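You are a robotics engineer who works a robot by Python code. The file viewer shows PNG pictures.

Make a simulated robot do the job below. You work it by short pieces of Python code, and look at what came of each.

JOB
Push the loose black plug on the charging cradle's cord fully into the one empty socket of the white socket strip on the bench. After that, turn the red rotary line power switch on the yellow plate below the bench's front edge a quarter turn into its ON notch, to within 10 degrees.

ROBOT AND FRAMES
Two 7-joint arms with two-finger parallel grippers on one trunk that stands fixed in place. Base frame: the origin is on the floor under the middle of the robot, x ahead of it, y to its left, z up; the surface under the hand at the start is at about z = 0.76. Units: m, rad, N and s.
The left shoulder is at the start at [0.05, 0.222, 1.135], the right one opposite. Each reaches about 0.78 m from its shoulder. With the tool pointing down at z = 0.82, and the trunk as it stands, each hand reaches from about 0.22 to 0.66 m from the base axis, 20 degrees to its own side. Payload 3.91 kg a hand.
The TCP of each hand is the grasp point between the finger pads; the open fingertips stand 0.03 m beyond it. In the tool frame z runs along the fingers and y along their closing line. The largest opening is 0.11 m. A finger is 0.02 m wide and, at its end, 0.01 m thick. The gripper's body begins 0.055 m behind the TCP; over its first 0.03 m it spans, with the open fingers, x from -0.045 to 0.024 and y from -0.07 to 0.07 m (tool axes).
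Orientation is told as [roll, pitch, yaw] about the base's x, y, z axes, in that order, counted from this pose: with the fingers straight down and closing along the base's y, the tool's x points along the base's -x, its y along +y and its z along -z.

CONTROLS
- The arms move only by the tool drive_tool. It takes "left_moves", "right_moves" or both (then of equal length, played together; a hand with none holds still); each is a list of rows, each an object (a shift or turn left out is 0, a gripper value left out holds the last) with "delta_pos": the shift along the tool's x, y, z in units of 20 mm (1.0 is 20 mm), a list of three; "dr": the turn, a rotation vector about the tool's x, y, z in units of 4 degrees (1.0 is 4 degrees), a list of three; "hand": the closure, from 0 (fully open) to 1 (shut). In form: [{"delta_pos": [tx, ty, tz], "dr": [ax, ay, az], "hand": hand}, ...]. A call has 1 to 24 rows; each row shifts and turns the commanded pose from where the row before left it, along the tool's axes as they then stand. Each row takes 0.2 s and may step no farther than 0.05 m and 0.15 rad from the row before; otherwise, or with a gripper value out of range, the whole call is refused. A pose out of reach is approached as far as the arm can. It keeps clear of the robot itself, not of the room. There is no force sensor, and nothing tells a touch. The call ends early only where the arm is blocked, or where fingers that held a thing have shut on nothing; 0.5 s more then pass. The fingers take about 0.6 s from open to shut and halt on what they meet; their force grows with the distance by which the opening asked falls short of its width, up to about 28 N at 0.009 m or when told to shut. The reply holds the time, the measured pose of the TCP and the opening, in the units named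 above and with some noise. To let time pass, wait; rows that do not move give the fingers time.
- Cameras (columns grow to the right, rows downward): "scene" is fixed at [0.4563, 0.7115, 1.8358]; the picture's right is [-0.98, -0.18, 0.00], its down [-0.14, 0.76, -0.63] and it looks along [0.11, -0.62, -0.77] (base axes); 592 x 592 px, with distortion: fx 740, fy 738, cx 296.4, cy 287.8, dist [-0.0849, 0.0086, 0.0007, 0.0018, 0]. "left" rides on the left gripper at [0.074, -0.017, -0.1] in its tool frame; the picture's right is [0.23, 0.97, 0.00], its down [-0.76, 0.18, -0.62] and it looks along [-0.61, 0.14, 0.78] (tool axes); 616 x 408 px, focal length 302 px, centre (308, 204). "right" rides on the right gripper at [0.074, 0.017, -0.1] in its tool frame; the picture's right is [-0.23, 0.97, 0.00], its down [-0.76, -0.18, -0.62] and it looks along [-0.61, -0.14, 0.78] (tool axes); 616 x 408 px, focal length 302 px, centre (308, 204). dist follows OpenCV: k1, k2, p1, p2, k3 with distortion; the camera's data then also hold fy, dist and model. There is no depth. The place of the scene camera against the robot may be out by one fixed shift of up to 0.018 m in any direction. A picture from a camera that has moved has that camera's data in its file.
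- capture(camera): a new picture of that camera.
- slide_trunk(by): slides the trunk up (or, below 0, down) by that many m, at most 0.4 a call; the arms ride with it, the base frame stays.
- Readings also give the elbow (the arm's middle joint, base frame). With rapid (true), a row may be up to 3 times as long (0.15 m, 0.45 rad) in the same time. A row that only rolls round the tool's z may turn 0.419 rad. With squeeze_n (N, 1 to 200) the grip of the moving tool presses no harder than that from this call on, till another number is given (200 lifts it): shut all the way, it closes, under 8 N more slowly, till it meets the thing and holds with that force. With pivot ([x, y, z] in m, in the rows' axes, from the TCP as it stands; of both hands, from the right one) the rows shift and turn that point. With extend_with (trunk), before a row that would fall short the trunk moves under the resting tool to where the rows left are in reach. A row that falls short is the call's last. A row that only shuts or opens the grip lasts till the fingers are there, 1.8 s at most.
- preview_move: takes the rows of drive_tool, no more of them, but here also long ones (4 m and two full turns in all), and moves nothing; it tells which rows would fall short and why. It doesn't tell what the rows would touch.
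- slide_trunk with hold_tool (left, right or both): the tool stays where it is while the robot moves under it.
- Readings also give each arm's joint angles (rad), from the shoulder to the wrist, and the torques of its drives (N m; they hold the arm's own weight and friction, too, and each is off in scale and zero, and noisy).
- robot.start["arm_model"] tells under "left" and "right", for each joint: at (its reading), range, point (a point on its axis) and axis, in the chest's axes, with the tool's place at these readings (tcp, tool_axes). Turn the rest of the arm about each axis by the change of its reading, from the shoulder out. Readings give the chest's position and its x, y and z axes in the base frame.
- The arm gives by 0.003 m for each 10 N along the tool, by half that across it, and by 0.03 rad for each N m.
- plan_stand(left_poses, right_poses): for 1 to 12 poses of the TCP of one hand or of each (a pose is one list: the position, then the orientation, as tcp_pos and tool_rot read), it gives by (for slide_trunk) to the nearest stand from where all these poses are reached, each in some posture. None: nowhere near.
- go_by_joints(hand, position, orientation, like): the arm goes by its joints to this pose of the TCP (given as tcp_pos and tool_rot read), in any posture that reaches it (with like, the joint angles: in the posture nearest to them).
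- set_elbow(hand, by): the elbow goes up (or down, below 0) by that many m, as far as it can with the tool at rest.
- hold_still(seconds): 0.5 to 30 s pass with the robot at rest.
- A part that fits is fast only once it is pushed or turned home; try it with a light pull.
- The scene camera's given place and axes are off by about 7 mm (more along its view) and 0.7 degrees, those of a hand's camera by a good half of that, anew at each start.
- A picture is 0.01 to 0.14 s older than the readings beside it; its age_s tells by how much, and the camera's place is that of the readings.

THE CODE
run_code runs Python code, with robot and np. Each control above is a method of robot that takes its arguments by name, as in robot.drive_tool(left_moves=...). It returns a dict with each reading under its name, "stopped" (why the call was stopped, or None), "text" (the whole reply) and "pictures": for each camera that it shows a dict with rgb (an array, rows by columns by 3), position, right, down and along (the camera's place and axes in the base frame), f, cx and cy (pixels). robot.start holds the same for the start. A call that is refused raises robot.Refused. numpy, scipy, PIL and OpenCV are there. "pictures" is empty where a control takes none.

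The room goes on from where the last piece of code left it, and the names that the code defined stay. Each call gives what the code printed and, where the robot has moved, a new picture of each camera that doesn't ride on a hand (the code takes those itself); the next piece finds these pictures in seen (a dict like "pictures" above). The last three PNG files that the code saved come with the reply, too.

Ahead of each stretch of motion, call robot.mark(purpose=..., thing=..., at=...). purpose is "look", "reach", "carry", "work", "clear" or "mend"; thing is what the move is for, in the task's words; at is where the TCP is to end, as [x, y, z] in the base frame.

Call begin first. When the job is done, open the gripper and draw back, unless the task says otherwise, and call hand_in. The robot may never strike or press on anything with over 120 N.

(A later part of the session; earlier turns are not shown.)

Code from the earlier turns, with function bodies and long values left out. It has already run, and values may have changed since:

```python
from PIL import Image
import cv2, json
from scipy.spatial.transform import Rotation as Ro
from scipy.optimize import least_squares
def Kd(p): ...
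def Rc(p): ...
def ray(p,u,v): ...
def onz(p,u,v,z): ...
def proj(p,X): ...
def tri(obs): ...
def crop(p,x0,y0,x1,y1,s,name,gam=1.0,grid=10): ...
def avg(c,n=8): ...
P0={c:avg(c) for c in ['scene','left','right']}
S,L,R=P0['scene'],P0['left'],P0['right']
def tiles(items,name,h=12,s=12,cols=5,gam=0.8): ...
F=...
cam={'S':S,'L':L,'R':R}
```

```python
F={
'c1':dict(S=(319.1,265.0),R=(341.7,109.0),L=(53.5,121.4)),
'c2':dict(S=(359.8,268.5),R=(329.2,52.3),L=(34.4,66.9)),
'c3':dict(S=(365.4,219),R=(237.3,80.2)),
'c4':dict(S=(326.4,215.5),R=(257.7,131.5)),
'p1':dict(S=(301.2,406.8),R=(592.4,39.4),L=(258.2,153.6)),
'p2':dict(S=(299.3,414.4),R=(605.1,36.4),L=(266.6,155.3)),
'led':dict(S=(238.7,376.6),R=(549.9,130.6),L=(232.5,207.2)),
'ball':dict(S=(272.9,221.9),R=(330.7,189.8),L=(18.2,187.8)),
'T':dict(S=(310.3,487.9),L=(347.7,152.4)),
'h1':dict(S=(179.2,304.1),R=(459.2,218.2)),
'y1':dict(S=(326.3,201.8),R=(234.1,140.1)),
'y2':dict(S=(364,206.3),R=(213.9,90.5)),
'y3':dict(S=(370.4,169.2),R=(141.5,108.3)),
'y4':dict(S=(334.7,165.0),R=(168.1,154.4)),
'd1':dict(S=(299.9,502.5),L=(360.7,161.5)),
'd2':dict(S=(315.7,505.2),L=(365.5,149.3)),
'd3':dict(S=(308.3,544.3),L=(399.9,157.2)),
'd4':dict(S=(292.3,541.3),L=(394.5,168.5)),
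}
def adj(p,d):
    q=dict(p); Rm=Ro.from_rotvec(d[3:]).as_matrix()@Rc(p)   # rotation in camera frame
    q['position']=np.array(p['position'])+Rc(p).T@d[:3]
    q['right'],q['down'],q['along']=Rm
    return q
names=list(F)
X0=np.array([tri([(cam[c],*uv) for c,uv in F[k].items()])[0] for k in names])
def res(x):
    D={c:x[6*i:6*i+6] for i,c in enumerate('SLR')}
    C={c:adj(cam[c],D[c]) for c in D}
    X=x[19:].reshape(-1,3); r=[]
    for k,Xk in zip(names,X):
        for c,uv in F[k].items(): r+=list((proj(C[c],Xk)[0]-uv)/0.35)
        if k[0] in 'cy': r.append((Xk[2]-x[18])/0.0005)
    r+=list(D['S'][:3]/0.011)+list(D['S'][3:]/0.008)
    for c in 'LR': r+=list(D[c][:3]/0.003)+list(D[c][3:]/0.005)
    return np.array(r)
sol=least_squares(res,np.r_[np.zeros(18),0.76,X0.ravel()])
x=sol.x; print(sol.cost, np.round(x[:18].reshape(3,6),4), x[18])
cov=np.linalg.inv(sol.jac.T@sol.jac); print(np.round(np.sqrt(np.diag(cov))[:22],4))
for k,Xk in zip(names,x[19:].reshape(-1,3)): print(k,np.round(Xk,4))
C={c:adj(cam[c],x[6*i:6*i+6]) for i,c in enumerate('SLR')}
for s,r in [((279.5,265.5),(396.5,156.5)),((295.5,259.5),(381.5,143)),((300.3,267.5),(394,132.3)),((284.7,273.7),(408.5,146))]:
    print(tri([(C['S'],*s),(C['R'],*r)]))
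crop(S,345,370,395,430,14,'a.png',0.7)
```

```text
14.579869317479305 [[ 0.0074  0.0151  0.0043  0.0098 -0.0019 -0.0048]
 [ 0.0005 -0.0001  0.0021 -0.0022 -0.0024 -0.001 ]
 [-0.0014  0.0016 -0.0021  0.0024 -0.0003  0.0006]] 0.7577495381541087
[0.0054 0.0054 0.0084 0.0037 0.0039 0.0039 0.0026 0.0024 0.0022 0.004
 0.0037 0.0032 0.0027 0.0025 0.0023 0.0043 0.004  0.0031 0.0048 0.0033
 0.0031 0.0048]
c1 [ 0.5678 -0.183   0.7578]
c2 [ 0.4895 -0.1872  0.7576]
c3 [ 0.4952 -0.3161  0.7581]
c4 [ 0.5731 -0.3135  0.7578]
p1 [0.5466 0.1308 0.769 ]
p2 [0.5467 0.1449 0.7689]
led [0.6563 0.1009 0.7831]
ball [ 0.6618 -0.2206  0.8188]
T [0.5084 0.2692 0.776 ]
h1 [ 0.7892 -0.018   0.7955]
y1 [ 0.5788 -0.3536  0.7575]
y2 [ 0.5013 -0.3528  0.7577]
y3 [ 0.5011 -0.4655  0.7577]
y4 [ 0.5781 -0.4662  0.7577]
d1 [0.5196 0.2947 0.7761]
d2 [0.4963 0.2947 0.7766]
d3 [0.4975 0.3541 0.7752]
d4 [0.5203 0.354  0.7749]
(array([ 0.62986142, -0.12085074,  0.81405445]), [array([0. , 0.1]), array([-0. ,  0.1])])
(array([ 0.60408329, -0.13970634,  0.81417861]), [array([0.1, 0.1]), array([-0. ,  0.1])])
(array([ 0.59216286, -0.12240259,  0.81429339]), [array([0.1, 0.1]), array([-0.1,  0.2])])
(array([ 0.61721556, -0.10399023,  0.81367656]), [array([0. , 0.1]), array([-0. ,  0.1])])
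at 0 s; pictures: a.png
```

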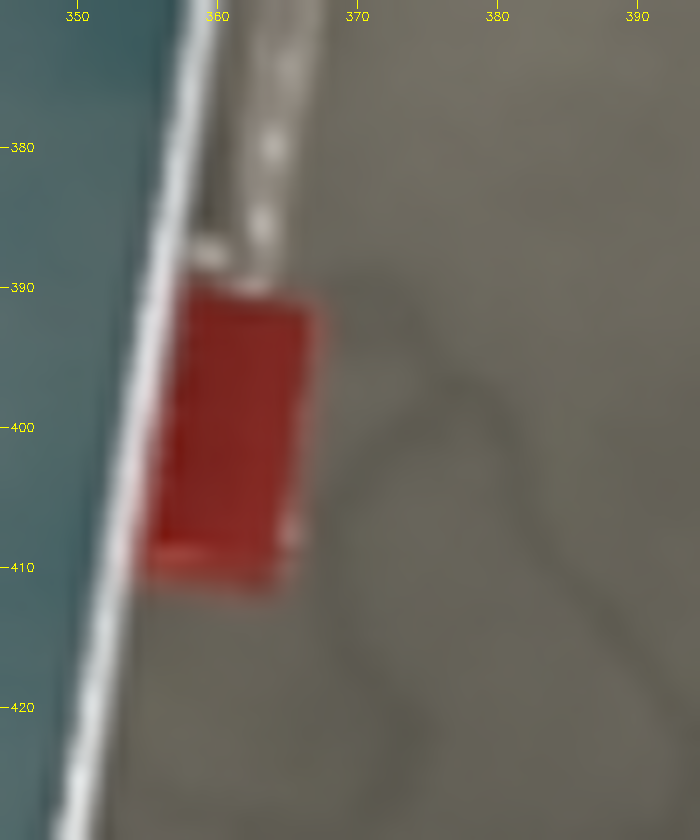

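```python
CS,CL,CR=C['S'],C['L'],C['R']
zt=0.7955
for n,uv in dict(h1=(179.2,304.1),h2=(176.2,312.7),a=(161.3,287.2),b=(206.3,293.3),c=(165,423),d=(114.5,414)).items(): print(n,np.round(onz(CS,*uv,zt),4))
print('edge',[np.round(onz(CS,*uv,0.758),4) for uv in [(358.7,372),(349.7,428),(326,585),(385,215)]])
print('switch',tri([(CS,367.8,391),(CL,195.7,41.2)]),tri([(CS,365.3,409.5),(CL,220,46.8)]))
AM=robot.start['arm_model']
def fk(h,q,full=False):
    m=AM[h]; T=np.eye(4); pts=[]
    for i in range(7):
        a=np.array(m['axis'][i]);a=a/np.linalg.norm(a);p=np.array(m['point'][i])
        pts.append(T[:3,:3]@p+T[:3,3])
        Rm=Ro.from_rotvec(a*(q[i]-m['at'][i])).as_matrix(); Ti=np.eye(4);Ti[:3,:3]=Rm;Ti[:3,3]=p-Rm@p
        T=T@Ti
    pos=T[:3,:3]@np.array(m['tcp'])+T[:3,3]; Rt=T[:3,:3]@np.array(m['tool_axes']).T
    return (pos,Rt,np.array(pts)) if full else (pos,Rt)
for q4 in [0.035,0.1,0.2,0.3,0.4,0.5,0.6,0.7,0.8]:
    q=np.array(AM['right']['at']);q[3]=q4;_,_,pts=fk('right',q,True);print(q4,round(np.linalg.norm(pts[5]-pts[1]),4))
R0=np.diag([-1.,1,-1])
def rpy2R(r): return Ro.from_euler('xyz',r).as_matrix()@R0
def R2rpy(Rm): return Ro.from_matrix(Rm@R0.T).as_euler('xyz')
def Rh(yaw,pitch,roll=0):
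    # fingers along yaw, pitched down; camera (tool x) on top
    y,p=np.radians(yaw),np.radians(pitch)
    z=np.array([np.cos(y)*np.cos(p),np.sin(y)*np.cos(p),-np.sin(p)]); x=np.array([np.cos(y)*np.sin(p),np.sin(y)*np.sin(p),np.cos(p)])
    return np.c_[x,np.cross(z,x),z]@Ro.from_euler('z',roll,degrees=True).as_matrix()
for h in ['right','left']:
  for off in [0.012,0.02]:
    for p in [5,10,15,20,25,30]:
        Rm=Rh(0,p); pos=np.array([0.789,-0.0085,0.82])-off*Rm[:,2]
        r=robot.plan_stand(**{h+'_poses':[list(pos)+list(R2rpy(Rm))]})
        print(h,off,p,r['text'][:150].replace('\n',' '))
```

```text
h1 [ 0.7897 -0.0183  0.7955]
h2 [0.7897 0.0008 0.7955]
a [ 0.8318 -0.0495  0.7955]
b [ 0.7488 -0.0501  0.7955]
c [0.748  0.2121 0.7955]
d [0.8313 0.2113 0.7955]
edge [array([0.4632, 0.0417, 0.758 ]), array([0.4642, 0.1494, 0.758 ]), array([0.4637, 0.4019, 0.758 ]), array([ 0.4573, -0.3355,  0.758 ])]
switch (array([ 0.44283641, -0.01236589,  0.61104672]), [array([0.2, 0.2]), array([-0.2,  0.2])]) (array([0.44222386, 0.02945781, 0.61284901]), [array([0.4, 0.5]), array([-0.4,  0.5])])
0.035 0.5862
0.1 0.5869
0.2 0.5867
0.3 0.585
0.4 0.5819
0.5 0.5773
0.6 0.5713
0.7 0.5638
0.8 0.555
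right 0.012 5 by: None
right 0.012 10 by: None
right 0.012 15 by: None
right 0.012 20 by: None
right 0.012 25 by: None
right 0.012 30 by: None
right 0.02 5 by: None
right 0.02 10 by: None
right 0.02 15 by: None
right 0.02 20 by: None
right 0.02 25 by: None
right 0.02 30 by: None
left 0.012 5 by: None
left 0.012 10 by: None
left 0.012 15 by: None
left 0.012 20 by: None
left 0.012 25 by: None
left 0.012 30 by: None
left 0.02 5 by: None
left 0.02 10 by: None
left 0.02 15 by: None
left 0.02 20 by: None
left 0.02 25 by: None
left 0.02 30 by: None
at 0 s; pictures: scene
```

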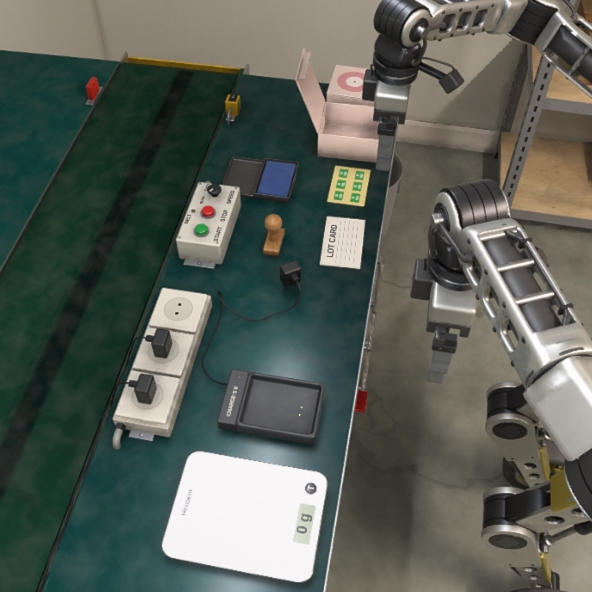

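```python
import time
t=time.time()
def ps(h,pos,Rm):
    r=robot.plan_stand(**{h+'_poses':[[float(v) for v in list(pos)+list(R2rpy(Rm))]]}); return r
print(ps('right',[0.7,-0.0085,0.82],Rh(0,15)))
for h,yaw in [('right',0),('right',16),('left',0)]:
  for p in [0,15,30]:
    out=[]
    for xx in [0.70,0.72,0.74,0.75,0.76,0.77,0.78]:
        out.append(ps(h,[xx,-0.0085,0.82],Rh(yaw,p)).get('by'))
    print(h,yaw,p,out,round(time.time()-t))
```

```text
{'stopped': None, 'text': 'by: -0.2', 'by': -0.2, 'pictures': {}}
code7:11: UserWarning: Gimbal lock detected. Setting third angle to zero since it is not possible to uniquely determine all angles.
  out.append(ps(h,[xx,-0.0085,0.82],Rh(yaw,p)).get('by'))
right 0 0 [-0.3, -0.3, -0.3, -0.3, None, None, None] 1
right 0 15 [-0.2, -0.2, -0.2, None, None, None, None] 2
right 0 30 [-0.2, -0.2, None, None, None, None, None] 2
right 16 0 [-0.3, -0.3, -0.3, -0.3, -0.3, None, None] 3
right 16 15 [-0.2, -0.2, -0.2, -0.2, None, None, None] 4
right 16 30 [-0.2, -0.2, None, None, None, None, None] 5
left 0 0 [-0.3, -0.3, -0.3, None, None, None, None] 6
left 0 15 [-0.2, -0.2, None, None, None, None, None] 7
left 0 30 [-0.2, -0.2, None, None, None, None, None] 7
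at 0 s; pictures: scene
```

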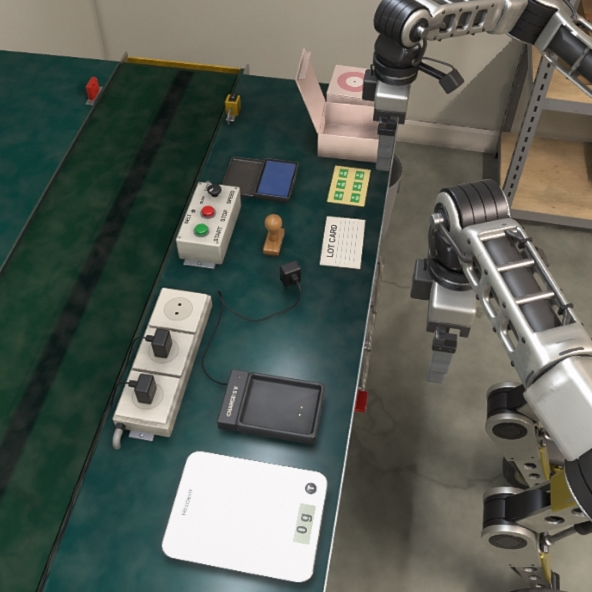

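```python
import warnings; warnings.filterwarnings('ignore')
def row(p0,Ra,p1,Rb,hand=None):
    d=Ra.T@(np.array(p1)-p0)/0.02; w=Ro.from_matrix(Ra.T@Rb).as_rotvec()/np.radians(4)
    r={'delta_pos':[float(v) for v in d],'dr':[float(v) for v in w]}
    if hand is not None: r['hand']=float(hand)
    return r
def rows(poses):
    return [row(a[0],a[1],b[0],b[1],b[2] if len(b)>2 else None) for a,b in zip(poses[:-1],poses[1:])]
st=robot.start
pr=np.array(st['right_tcp_pos']);Rr=rpy2R(st['right_tool_rot'])
Rf=Rh(0,10,180)
poses=[(pr,Rr),(np.array([0.65,-0.1,1.1]),Rf)]+[(np.array([xx,-0.0085,1.1]),Rf) for xx in np.arange(0.73,0.80,0.005)]
r=robot.preview_move(right_moves=rows(poses)); print(r)
```

```text
{'stopped': None, 'text': 'right hand would fall short: row 14, 15, 16 (row 14: the arm is stretched; short by 0.007 m and 0.0 rad; no clear posture reaches the last pose from here; with extend_with the robot looks for a place from which the rows are in reach)', 'right hand would fall short': 'row 14, 15, 16 (row 14: the arm is stretched; short by 0.007 m and 0.0 rad; no clear posture reaches the last pose from here; with extend_with the robot looks for a place from which the rows are in reach)', 'pictures': {}}
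at 0 s; pictures: scene
```

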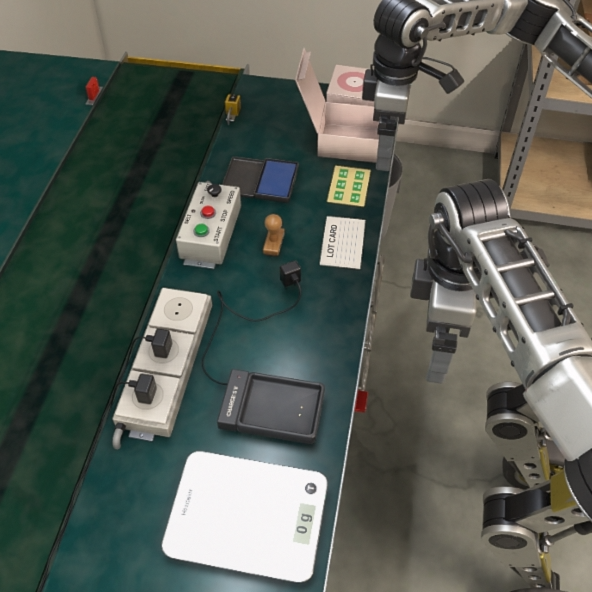

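```python
im=crop(S,195,250,315,395,8,None,0.55)
# epipolar lines of some cord points seen in the right camera
def drawpt(im,p,X,x0,y0,s,col=(255,0,255),lab=None):
    for uv in proj(p,X):
        c=(int((uv[0]-x0+.5)*s),int((uv[1]-y0+.5)*s)); cv2.circle(im,c,2,col,-1)
        if lab: cv2.putText(im,lab,(c[0]+3,c[1]),0,0.35,col,1)
for uv,col in [((423.5,111.5),(255,0,255)),((423.5,188),(255,0,0)),((432,194),(0,0,255)),((440,177),(255,255,0)),((445,187),(0,255,0)),((520,162),(255,128,0))]:
    for z in np.arange(0.76,0.831,0.01): drawpt(im,CS,onz(CR,*uv,z),195,250,8,col,'%d'%round(z*100))
Image.fromarray(im).save('a.png')
im=crop(S,350,0,480,180,7,None,0.7)
for z in [0.03,0,-0.055,-0.085,-0.135,-0.19]:
    for xx in [-0.06,-0.045,0,0.024]:
        drawpt(im,CS,pr+Rr@np.array([xx,0,z]),350,0,7,(255,0,255),'%d,%d'%(xx*1000,z*1000))
for xx in [-0.01,0.01]:
    drawpt(im,CS,pr+Rr@np.array([xx,0.065,0.03]),350,0,7,(0,255,0))
Image.fromarray(im).save('b.png')
pl=np.array(st['left_tcp_pos']);Rl=rpy2R(st['left_tool_rot'])
im=crop(S,400,170,530,395,6,None,0.7)
for z in [0.03,0,-0.055,-0.085,-0.135,-0.19]:
    for xx in [-0.06,-0.045,0,0.024]:
        drawpt(im,CS,pl+Rl@np.array([xx,0,z]),400,170,6,(255,0,255),'%d,%d'%(xx*1000,z*1000))
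for xx in [-0.01,0.01]:
    drawpt(im,CS,pl+Rl@np.array([xx,0.065,0.03]),400,170,6,(0,255,0))
Image.fromarray(im).save('c.png')
```

```text
at 0 s; pictures: a.png, b.png, c.png
```

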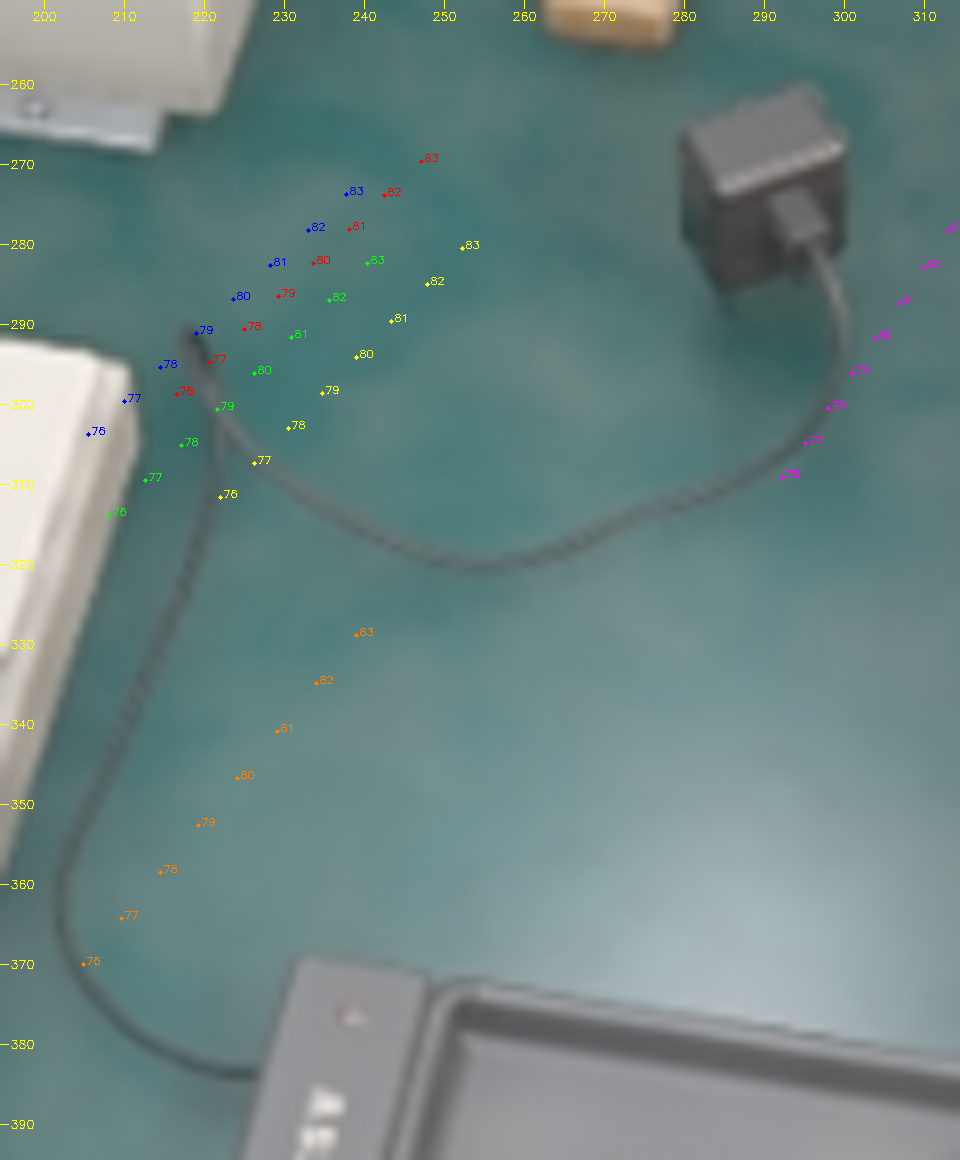

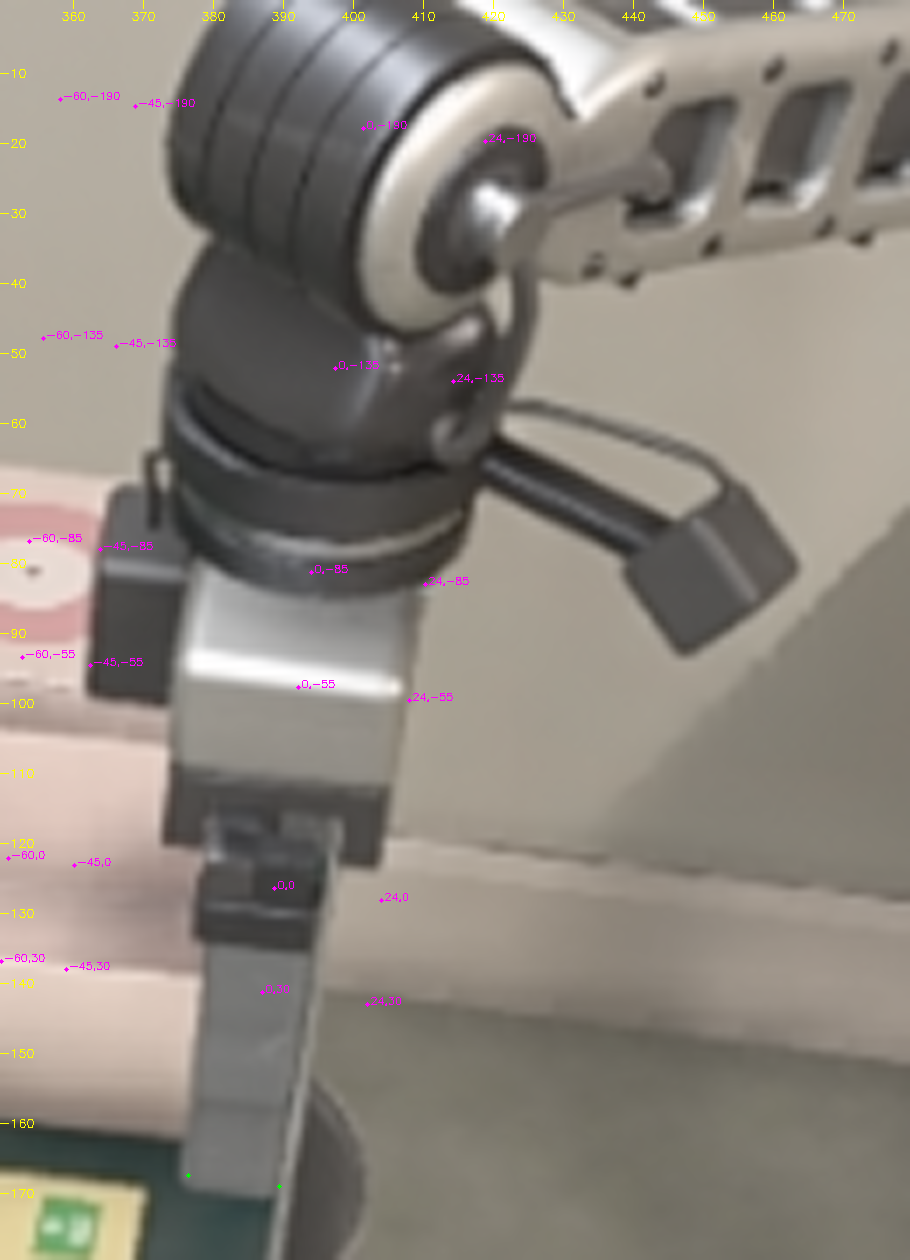

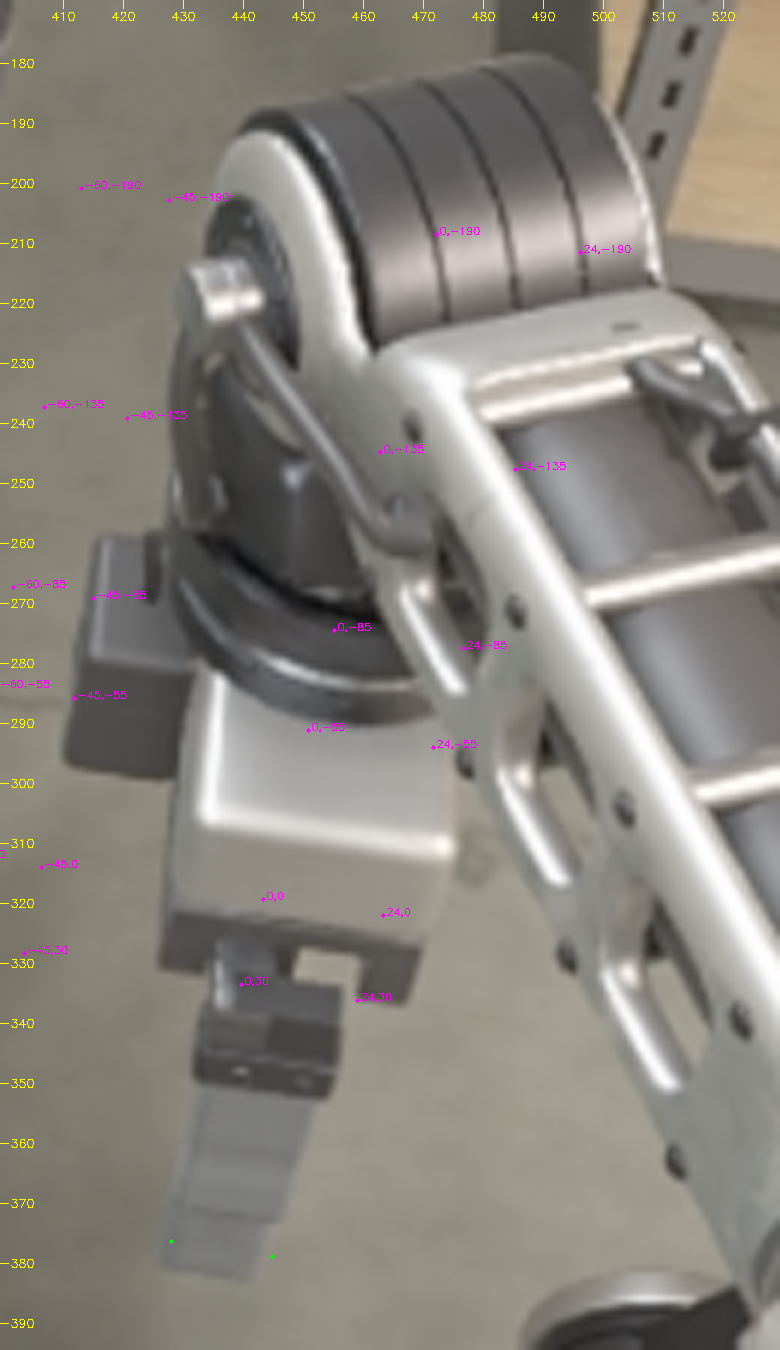

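```python
def ik(h,pos,Rm,chest,q0,elbow=None,wq=1e-3):
    rg=np.array(AM[h]['range'])
    def f(q):
        p,Rt,pts=fk(h,q,True)
        r=list((p+[0,0,chest]-pos)*3)+list(Ro.from_matrix(Rt@Rm.T).as_rotvec())+list(wq*(q-q0))
        if elbow is not None: r.append(0.3*(pts[3][2]-elbow))
        return r
    s=least_squares(f,np.clip(q0,rg[:,0]+1e-3,rg[:,1]-1e-3),bounds=(rg[:,0],rg[:,1]))
    return s.x,np.linalg.norm(s.fun[:6])
PIT=13;OFF=0.018
plug=np.array([0.6108,-0.1217,0.802]); sock=np.array([0.7897,-0.0087,0.8205])
Rg=Rh(-54,PIT); pg=plug-OFF*Rg[:,2]
Rs=Rh(0,PIT); psk=sock-OFF*Rs[:,2]
rng=np.random.default_rng(0)
rg=np.array(AM['right']['range'])
for nm,pos,Rm,els in [('grasp',pg,Rg,[0.0,0.06,0.1,0.125]),('sock',psk,Rs,[0.0,0.04])]:
  for el in els:
    found=[]
    for i in range(25):
        q,e=ik('right',pos,Rm,0.88,rng.uniform(rg[:,0],rg[:,1]),el,1e-4)
        if e<2e-3 and abs(fk('right',q,True)[2][3][2]-el)<0.005 and not any(np.abs(q-f_).max()<0.15 for f_ in found):
            found.append(q); print(nm,el,np.round(q,2),np.round(fk('right',q,True)[2][3],3))
```

```text
grasp 0.0 [ 1.59  0.01 -1.72  1.13 -2.74  2.01  1.83] [ 0.348 -0.206  0.004]
grasp 0.0 [ 1.59  0.01 -1.72  1.13  0.4  -2.01 -1.32] [ 0.348 -0.206  0.004]
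grasp 0.06 [ 1.81 -0.06 -2.09  1.13 -2.3   1.87  2.03] [ 0.34  -0.186  0.06 ]
grasp 0.06 [ 1.81 -0.06 -2.09  1.13  0.84 -1.87 -1.11] [ 0.34  -0.186  0.06 ]
grasp 0.1 [ 1.97 -0.2  -2.41  1.13  1.2  -1.68 -1.  ] [ 0.322 -0.151  0.1  ]
grasp 0.1 [ 1.97 -0.2  -2.41  1.13 -1.94  1.68  2.15] [ 0.322 -0.151  0.1  ]
sock 0.0 [ 1.58 -0.14 -1.7   0.49  0.43 -0.64 -1.79] [ 0.342 -0.161 -0.   ]
sock 0.0 [ 1.58 -0.14 -1.7   0.49 -2.71  0.64  1.35] [ 0.342 -0.161  0.   ]
sock 0.04 [ 1.76 -0.25 -2.57  0.49  1.08 -0.49 -1.49] [ 0.333 -0.137  0.038]
sock 0.04 [ 1.76 -0.25 -2.57  0.49 -2.06  0.49  1.65] [ 0.333 -0.137  0.038]
at 0 s; pictures: none, as the robot has not moved
```

```python
PIT=12;OFF=0.018
Rg=Rh(-54,PIT); pg=plug-OFF*Rg[:,2]
DROP=0.25
dirg=np.array([np.cos(np.radians(-54)),np.sin(np.radians(-54)),0])
pre=pg+np.array([0,0,0.05])-0.025*dirg
hi=pre+[0,0,DROP]
q0=np.array(st['right_joint angles'])
for el in [0.08,0.1,0.11,0.12]:
    qg,e=ik('right',hi,Rg,1.134,np.array([1.97,-0.2,-2.41,1.13,-1.94,1.68,2.15]),el,1e-4);print(np.round(qg,2),e)
qg,e=ik('right',hi,Rg,1.134,qg,0.12,1e-4)
for s in np.linspace(0,1,9):
    p,Rt,pts=fk('right',q0+(qg-q0)*s,True); print(np.round(p+[0,0,1.134],3),np.round(pts[5]+[0,0,1.134],3),np.round(pts[3]+[0,0,1.134],3),np.round(Rt[:,2],2))
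for uv,yy in [((510,540),0.15),((510,430),-0.05)]:
    o,r=ray(CS,*uv); print('knee',o+r*(yy-o[1])/r[1])
w0=pr-0.19*Rr[:,2]; w1=hi-0.19*Rg[:,2]
poses=[(pr,Rr)]
for s in np.linspace(0,1,13)[1:]:
    Rm=Rh(180-234*s,90-(90-PIT)*s**2); poses.append((w0+(w1-w0)*s+0.19*Rm[:,2],Rm))
up=np.array([0,0,DROP]); Rs=Rh(0,PIT); psk=sock-OFF*Rs[:,2]
poses+=[(pg+up,Rg),(pg+up+[0,0,0.05],Rg),(psk+up+[-0.03,0,0.04],Rs),(psk+up+[0,0,0.025],Rs),(psk+up,Rs)]
print(robot.preview_move(right_moves=rows(poses))['text'])
```

```text
[ 1.87 -0.09 -2.01  1.15 -2.31  1.95  1.96] 2.1192525495795123e-08
[ 1.96 -0.13 -2.15  1.15 -2.14  1.88  2.03] 1.611996711601556e-08
[ 2.   -0.16 -2.22  1.15 -2.05  1.83  2.05] 1.245784491182182e-08
[ 2.05 -0.2  -2.31  1.15 -1.95  1.77  2.08] 6.042580641868665e-09
[ 0.469 -0.209  1.082] [ 0.469 -0.209  1.272] [ 0.275 -0.408  1.195] [ 0. -0. -1.]
[ 0.486 -0.191  1.067] [ 0.481 -0.166  1.255] [ 0.293 -0.38   1.205] [ 0.02 -0.13 -0.99]
[ 0.501 -0.177  1.055] [ 0.489 -0.125  1.237] [ 0.308 -0.349  1.215] [ 0.06 -0.27 -0.96]
[ 0.517 -0.164  1.047] [ 0.493 -0.087  1.219] [ 0.318 -0.317  1.224] [ 0.13 -0.4  -0.91]
[ 0.532 -0.152  1.046] [ 0.493 -0.051  1.202] [ 0.325 -0.283  1.233] [ 0.2  -0.53 -0.82]
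[ 0.547 -0.14   1.05 ] [ 0.491 -0.018  1.185] [ 0.327 -0.249  1.24 ] [ 0.3  -0.64 -0.71]
[ 0.562 -0.126  1.062] [0.488 0.011 1.17 ] [ 0.326 -0.215  1.246] [ 0.39 -0.72 -0.57]
[ 0.575 -0.109  1.081] [0.483 0.038 1.156] [ 0.321 -0.182  1.251] [ 0.49 -0.78 -0.4 ]
[ 0.586 -0.087  1.106] [0.476 0.063 1.145] [ 0.313 -0.149  1.254] [ 0.57 -0.79 -0.21]
knee [0.12800292 0.15       0.40274821]
knee [ 0.14715205 -0.05        0.48008798]
every row is in reach
at 0 s; pictures: scene
```

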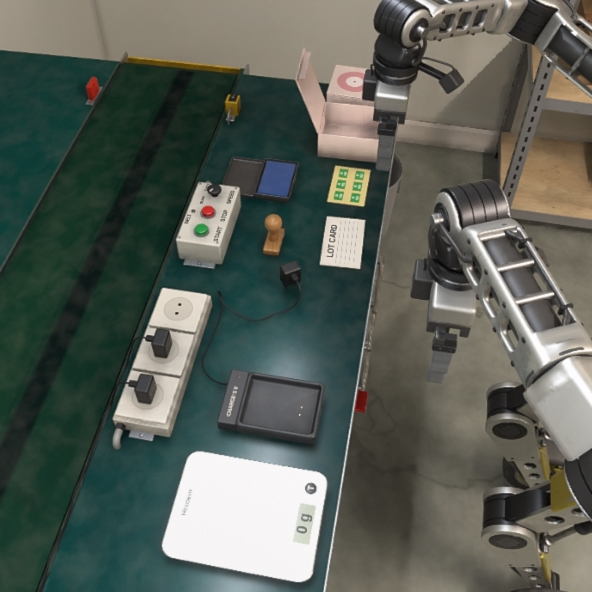

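```python
def show(r,h='right'):
    print('stopped',r.get('stopped'),'t',r['time_s'])
    for k in [h+'_tcp_pos',h+'_tool_rot',h+'_gripper_width',h+'_joint angles',h+'_joint torques',h+'_elbow','chest position']: print(' ',k,r[k])
fl=lambda v:[float(a) for a in v]
robot.mark(purpose='reach',thing='loose black plug',at=fl(pg))
r=robot.go_by_joints(hand='right',position=fl(hi),orientation=fl(R2rpy(Rg)),like=fl(qg))
show(r); print(hi,R2rpy(Rg)); r1=r
R1=avg('right'); S1=avg('scene')
Image.fromarray(R1['rgb'].astype(np.uint8)).resize((1232,816),Image.LANCZOS).save('r.png')
```

```text
stopped None t 5.3
  right_tcp_pos [0.5857, -0.0877, 1.1058]
  right_tool_rot [0.006, 1.366, 2.204]
  right_gripper_width 0.1102
  right_joint angles [2.03, -0.188, -2.286, 1.15, -1.984, 1.791, 2.073]
  right_joint torques [8.62, 2.26, 2.43, -4.46, -0.82, 0.29, 0.07]
  right_elbow [0.3164, -0.1511, 1.2503]
  chest position [0.0005, -0.0003, 1.1337]
[ 0.58575644 -0.08723049  1.10574241] [0.         1.36135682 2.19911486]
at 5 s; pictures: scene, r.png
```

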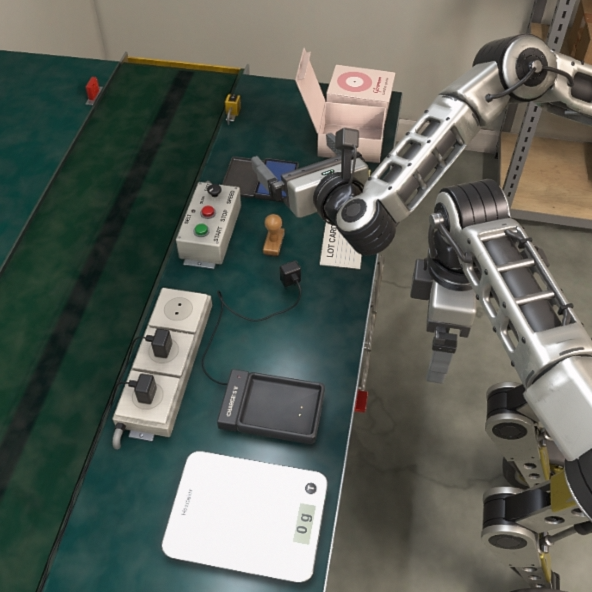

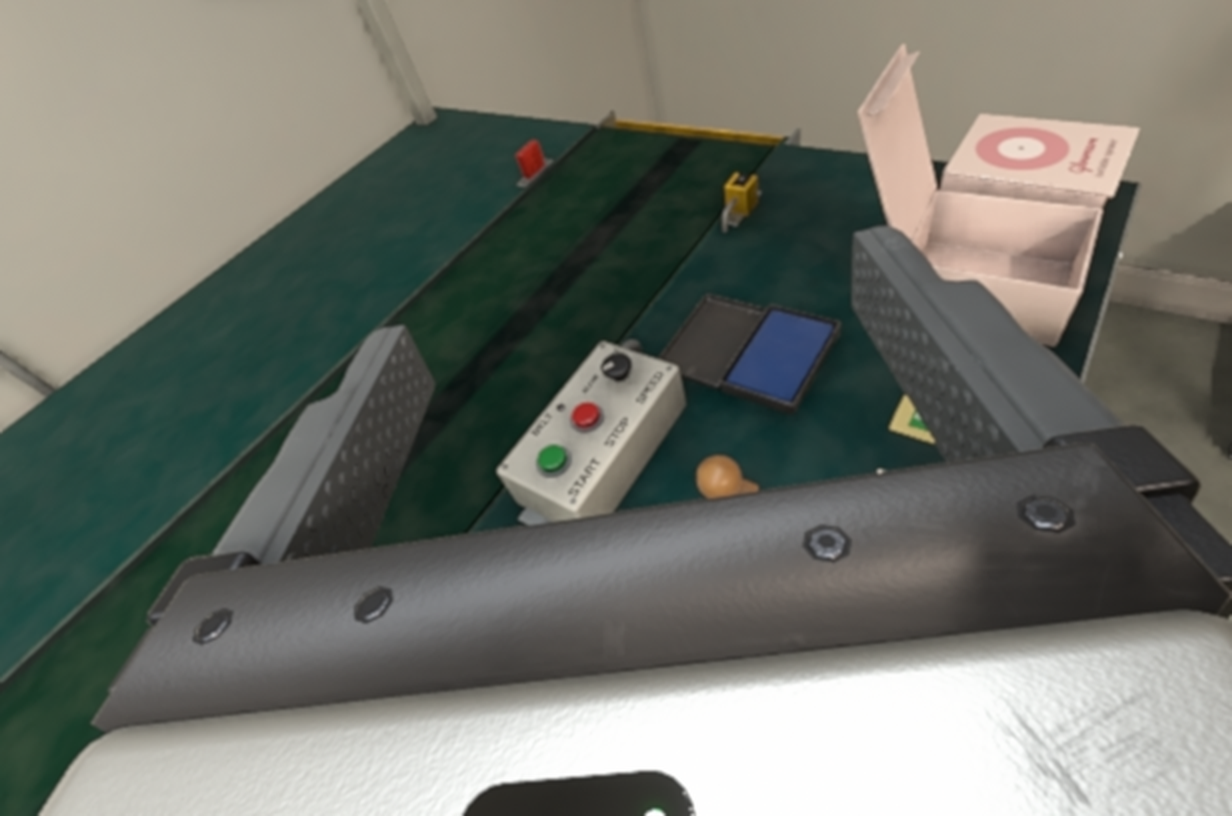

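```python
r=robot.slide_trunk(by=-DROP); show(r); r2=r; print(r['left_tcp_pos'])
R2=avg('right'); S2=avg('scene'); L2=avg('left')
Image.fromarray(R2['rgb'].astype(np.uint8)).resize((1232,816),Image.LANCZOS).save('r.png')
Image.fromarray(L2['rgb'].astype(np.uint8)).resize((1232,816),Image.LANCZOS).save('l.png')
```

```text
stopped None t 9.0
  right_tcp_pos [0.5858, -0.0883, 0.8562]
  right_tool_rot [0.015, 1.363, 2.214]
  right_gripper_width 0.1102
  right_joint angles [2.039, -0.195, -2.297, 1.148, -1.97, 1.784, 2.073]
  right_joint torques [8.22, 2.6, 2.67, -4.24, -0.85, 0.24, 0.07]
  right_elbow [0.3137, -0.1492, 1.0008]
  chest position [0.0, 0.0008, 0.8837]
[0.3677, 0.1693, 0.8533]
at 9 s; pictures: scene, r.png, l.png
```

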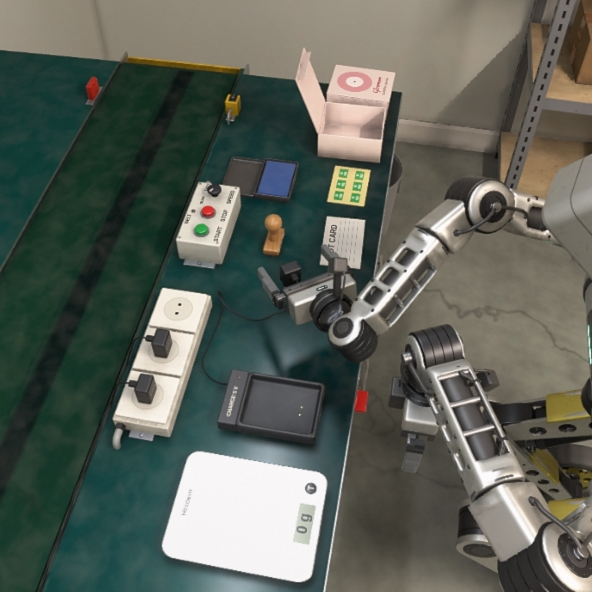

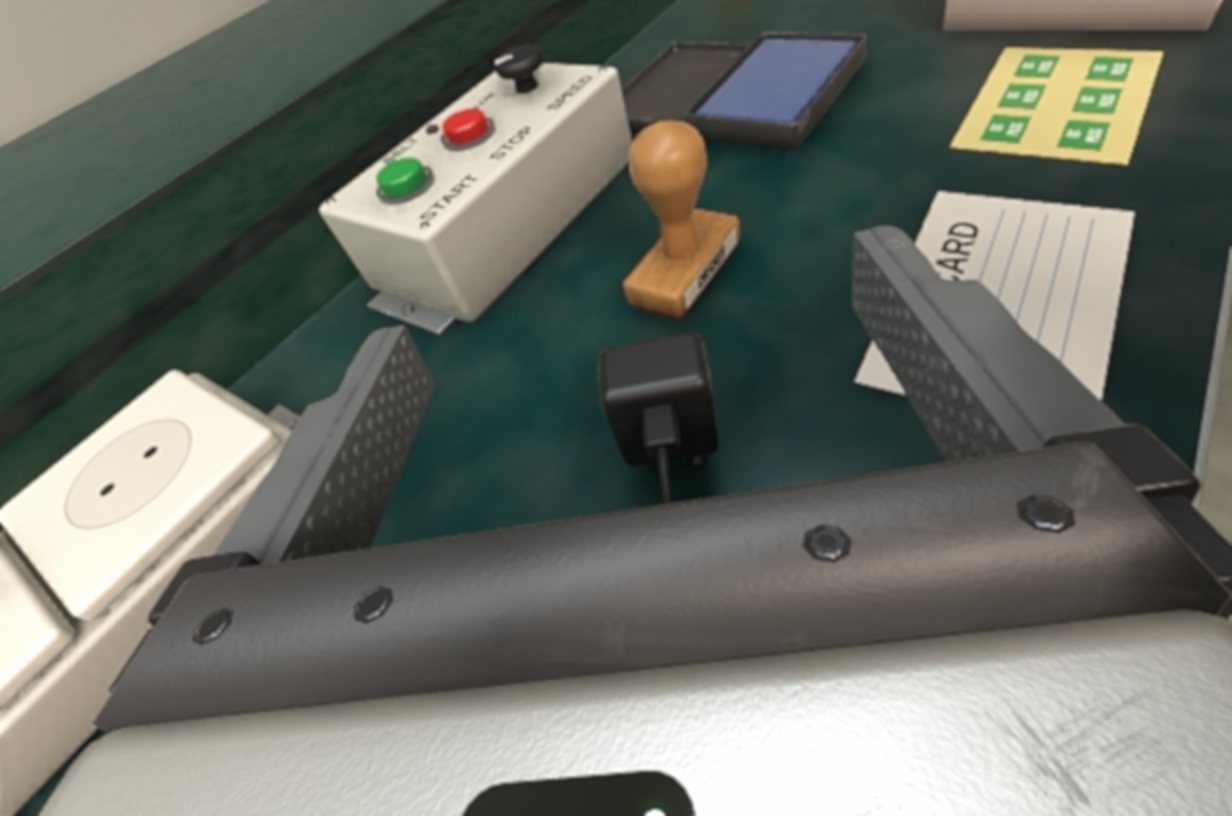

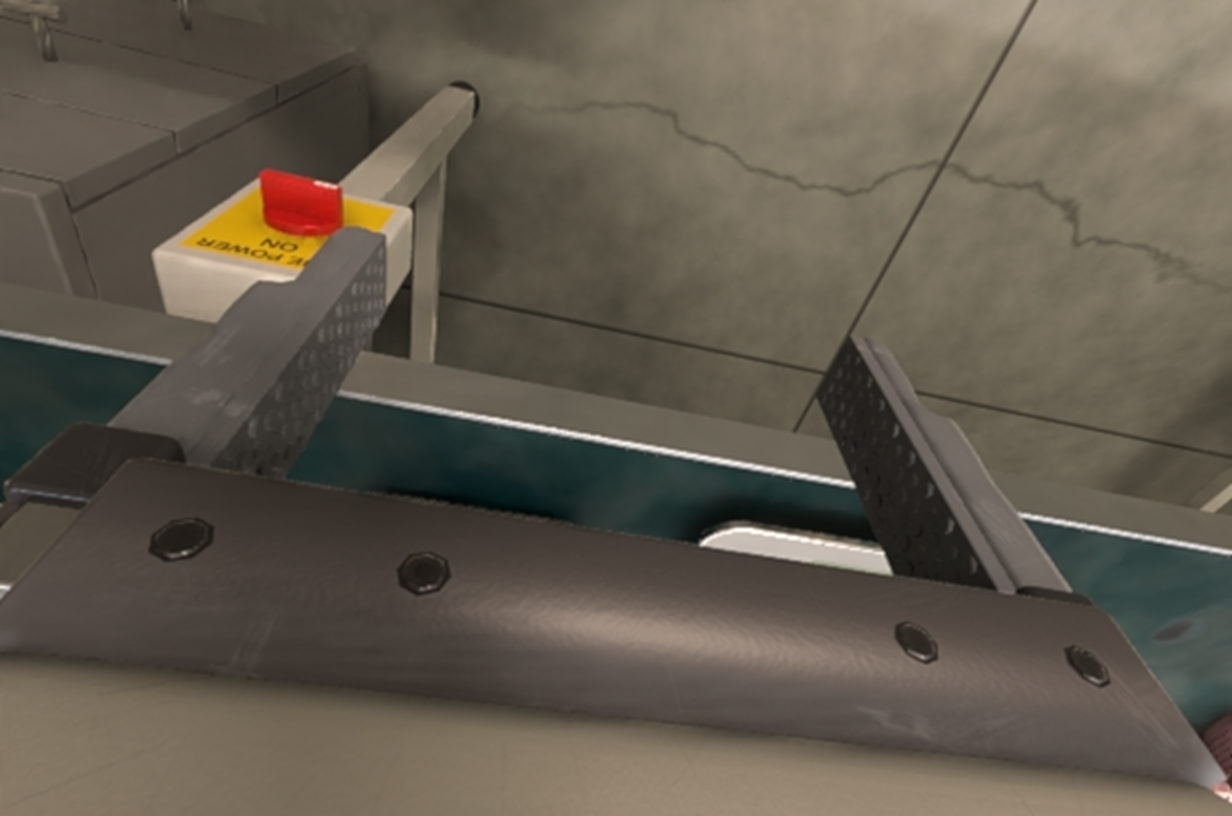

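```python
cam.update(R1=R1,R2=R2,L2=L2)
N={
'c1':dict(R2=(427,191)),
'c3':dict(R2=(567,105.3)),
'c4':dict(R2=(468.5,95.3)),
'ball':dict(R1=(359.2,238.3),R2=(333.8,79.5)),
'h1':dict(R2=(75,225.7)),
'h2':dict(S=(176.2,312.7),R2=(53.2,244.7)),
'y1':dict(R1=(444.7,215),R2=(475,74)),
'y2':dict(R2=(564.3,81.3)),
'y3':dict(R2=(581.5,25.3)),
'y4':dict(R2=(502,23)),
'bl':dict(S=(193,210.5),R1=(280,203.5),R2=(215.7,64.5)),
'dot':dict(S=(354.3,81),R=(22,197.3),R1=(510,73.7)),
'i1':dict(S=(267,160.3),R=(271,212),R1=(385.5,154.3),R2=(381,19)),
'i2':dict(S=(296,162.7),R=(258.7,184),R1=(416.3,161.7),R2=(428.5,20.3)),
'i3':dict(S=(287.5,196),R1=(395,199.7),R2=(397.3,61)),
'i4':dict(S=(256.7,192.7),R1=(362.7,190),R2=(348.5,56)),
'pa':dict(S=(161.3,287.2),R2=(87,184.3)),
'pb':dict(S=(206.3,293.3),R=(440.3,202),R2=(138,217)),
'k1':dict(S=(367.8,391),L=(195.7,41.2),L2=(129.7,86.5)),
'k2':dict(S=(365.3,409.5),L=(220,46.8),L2=(170,95)),
}
N['i1'].pop('R');N['i2'].pop('R');N['i4']['R']=(271,212);N['i3']['R']=(258.7,184);N['i1']['R']=(218.5,222)
it=[(k+' '+c,cam[c],*uv) for k,f in N.items() for c,uv in f.items()]
tiles(it[:24],'a.png',h=10,s=12,cols=6);tiles(it[24:],'b.png',h=10,s=12,cols=6)
crop(R2,285,155,375,255,12,'c.png',0.5)
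```

```text
at 9 s; pictures: a.png, b.png, c.png
```

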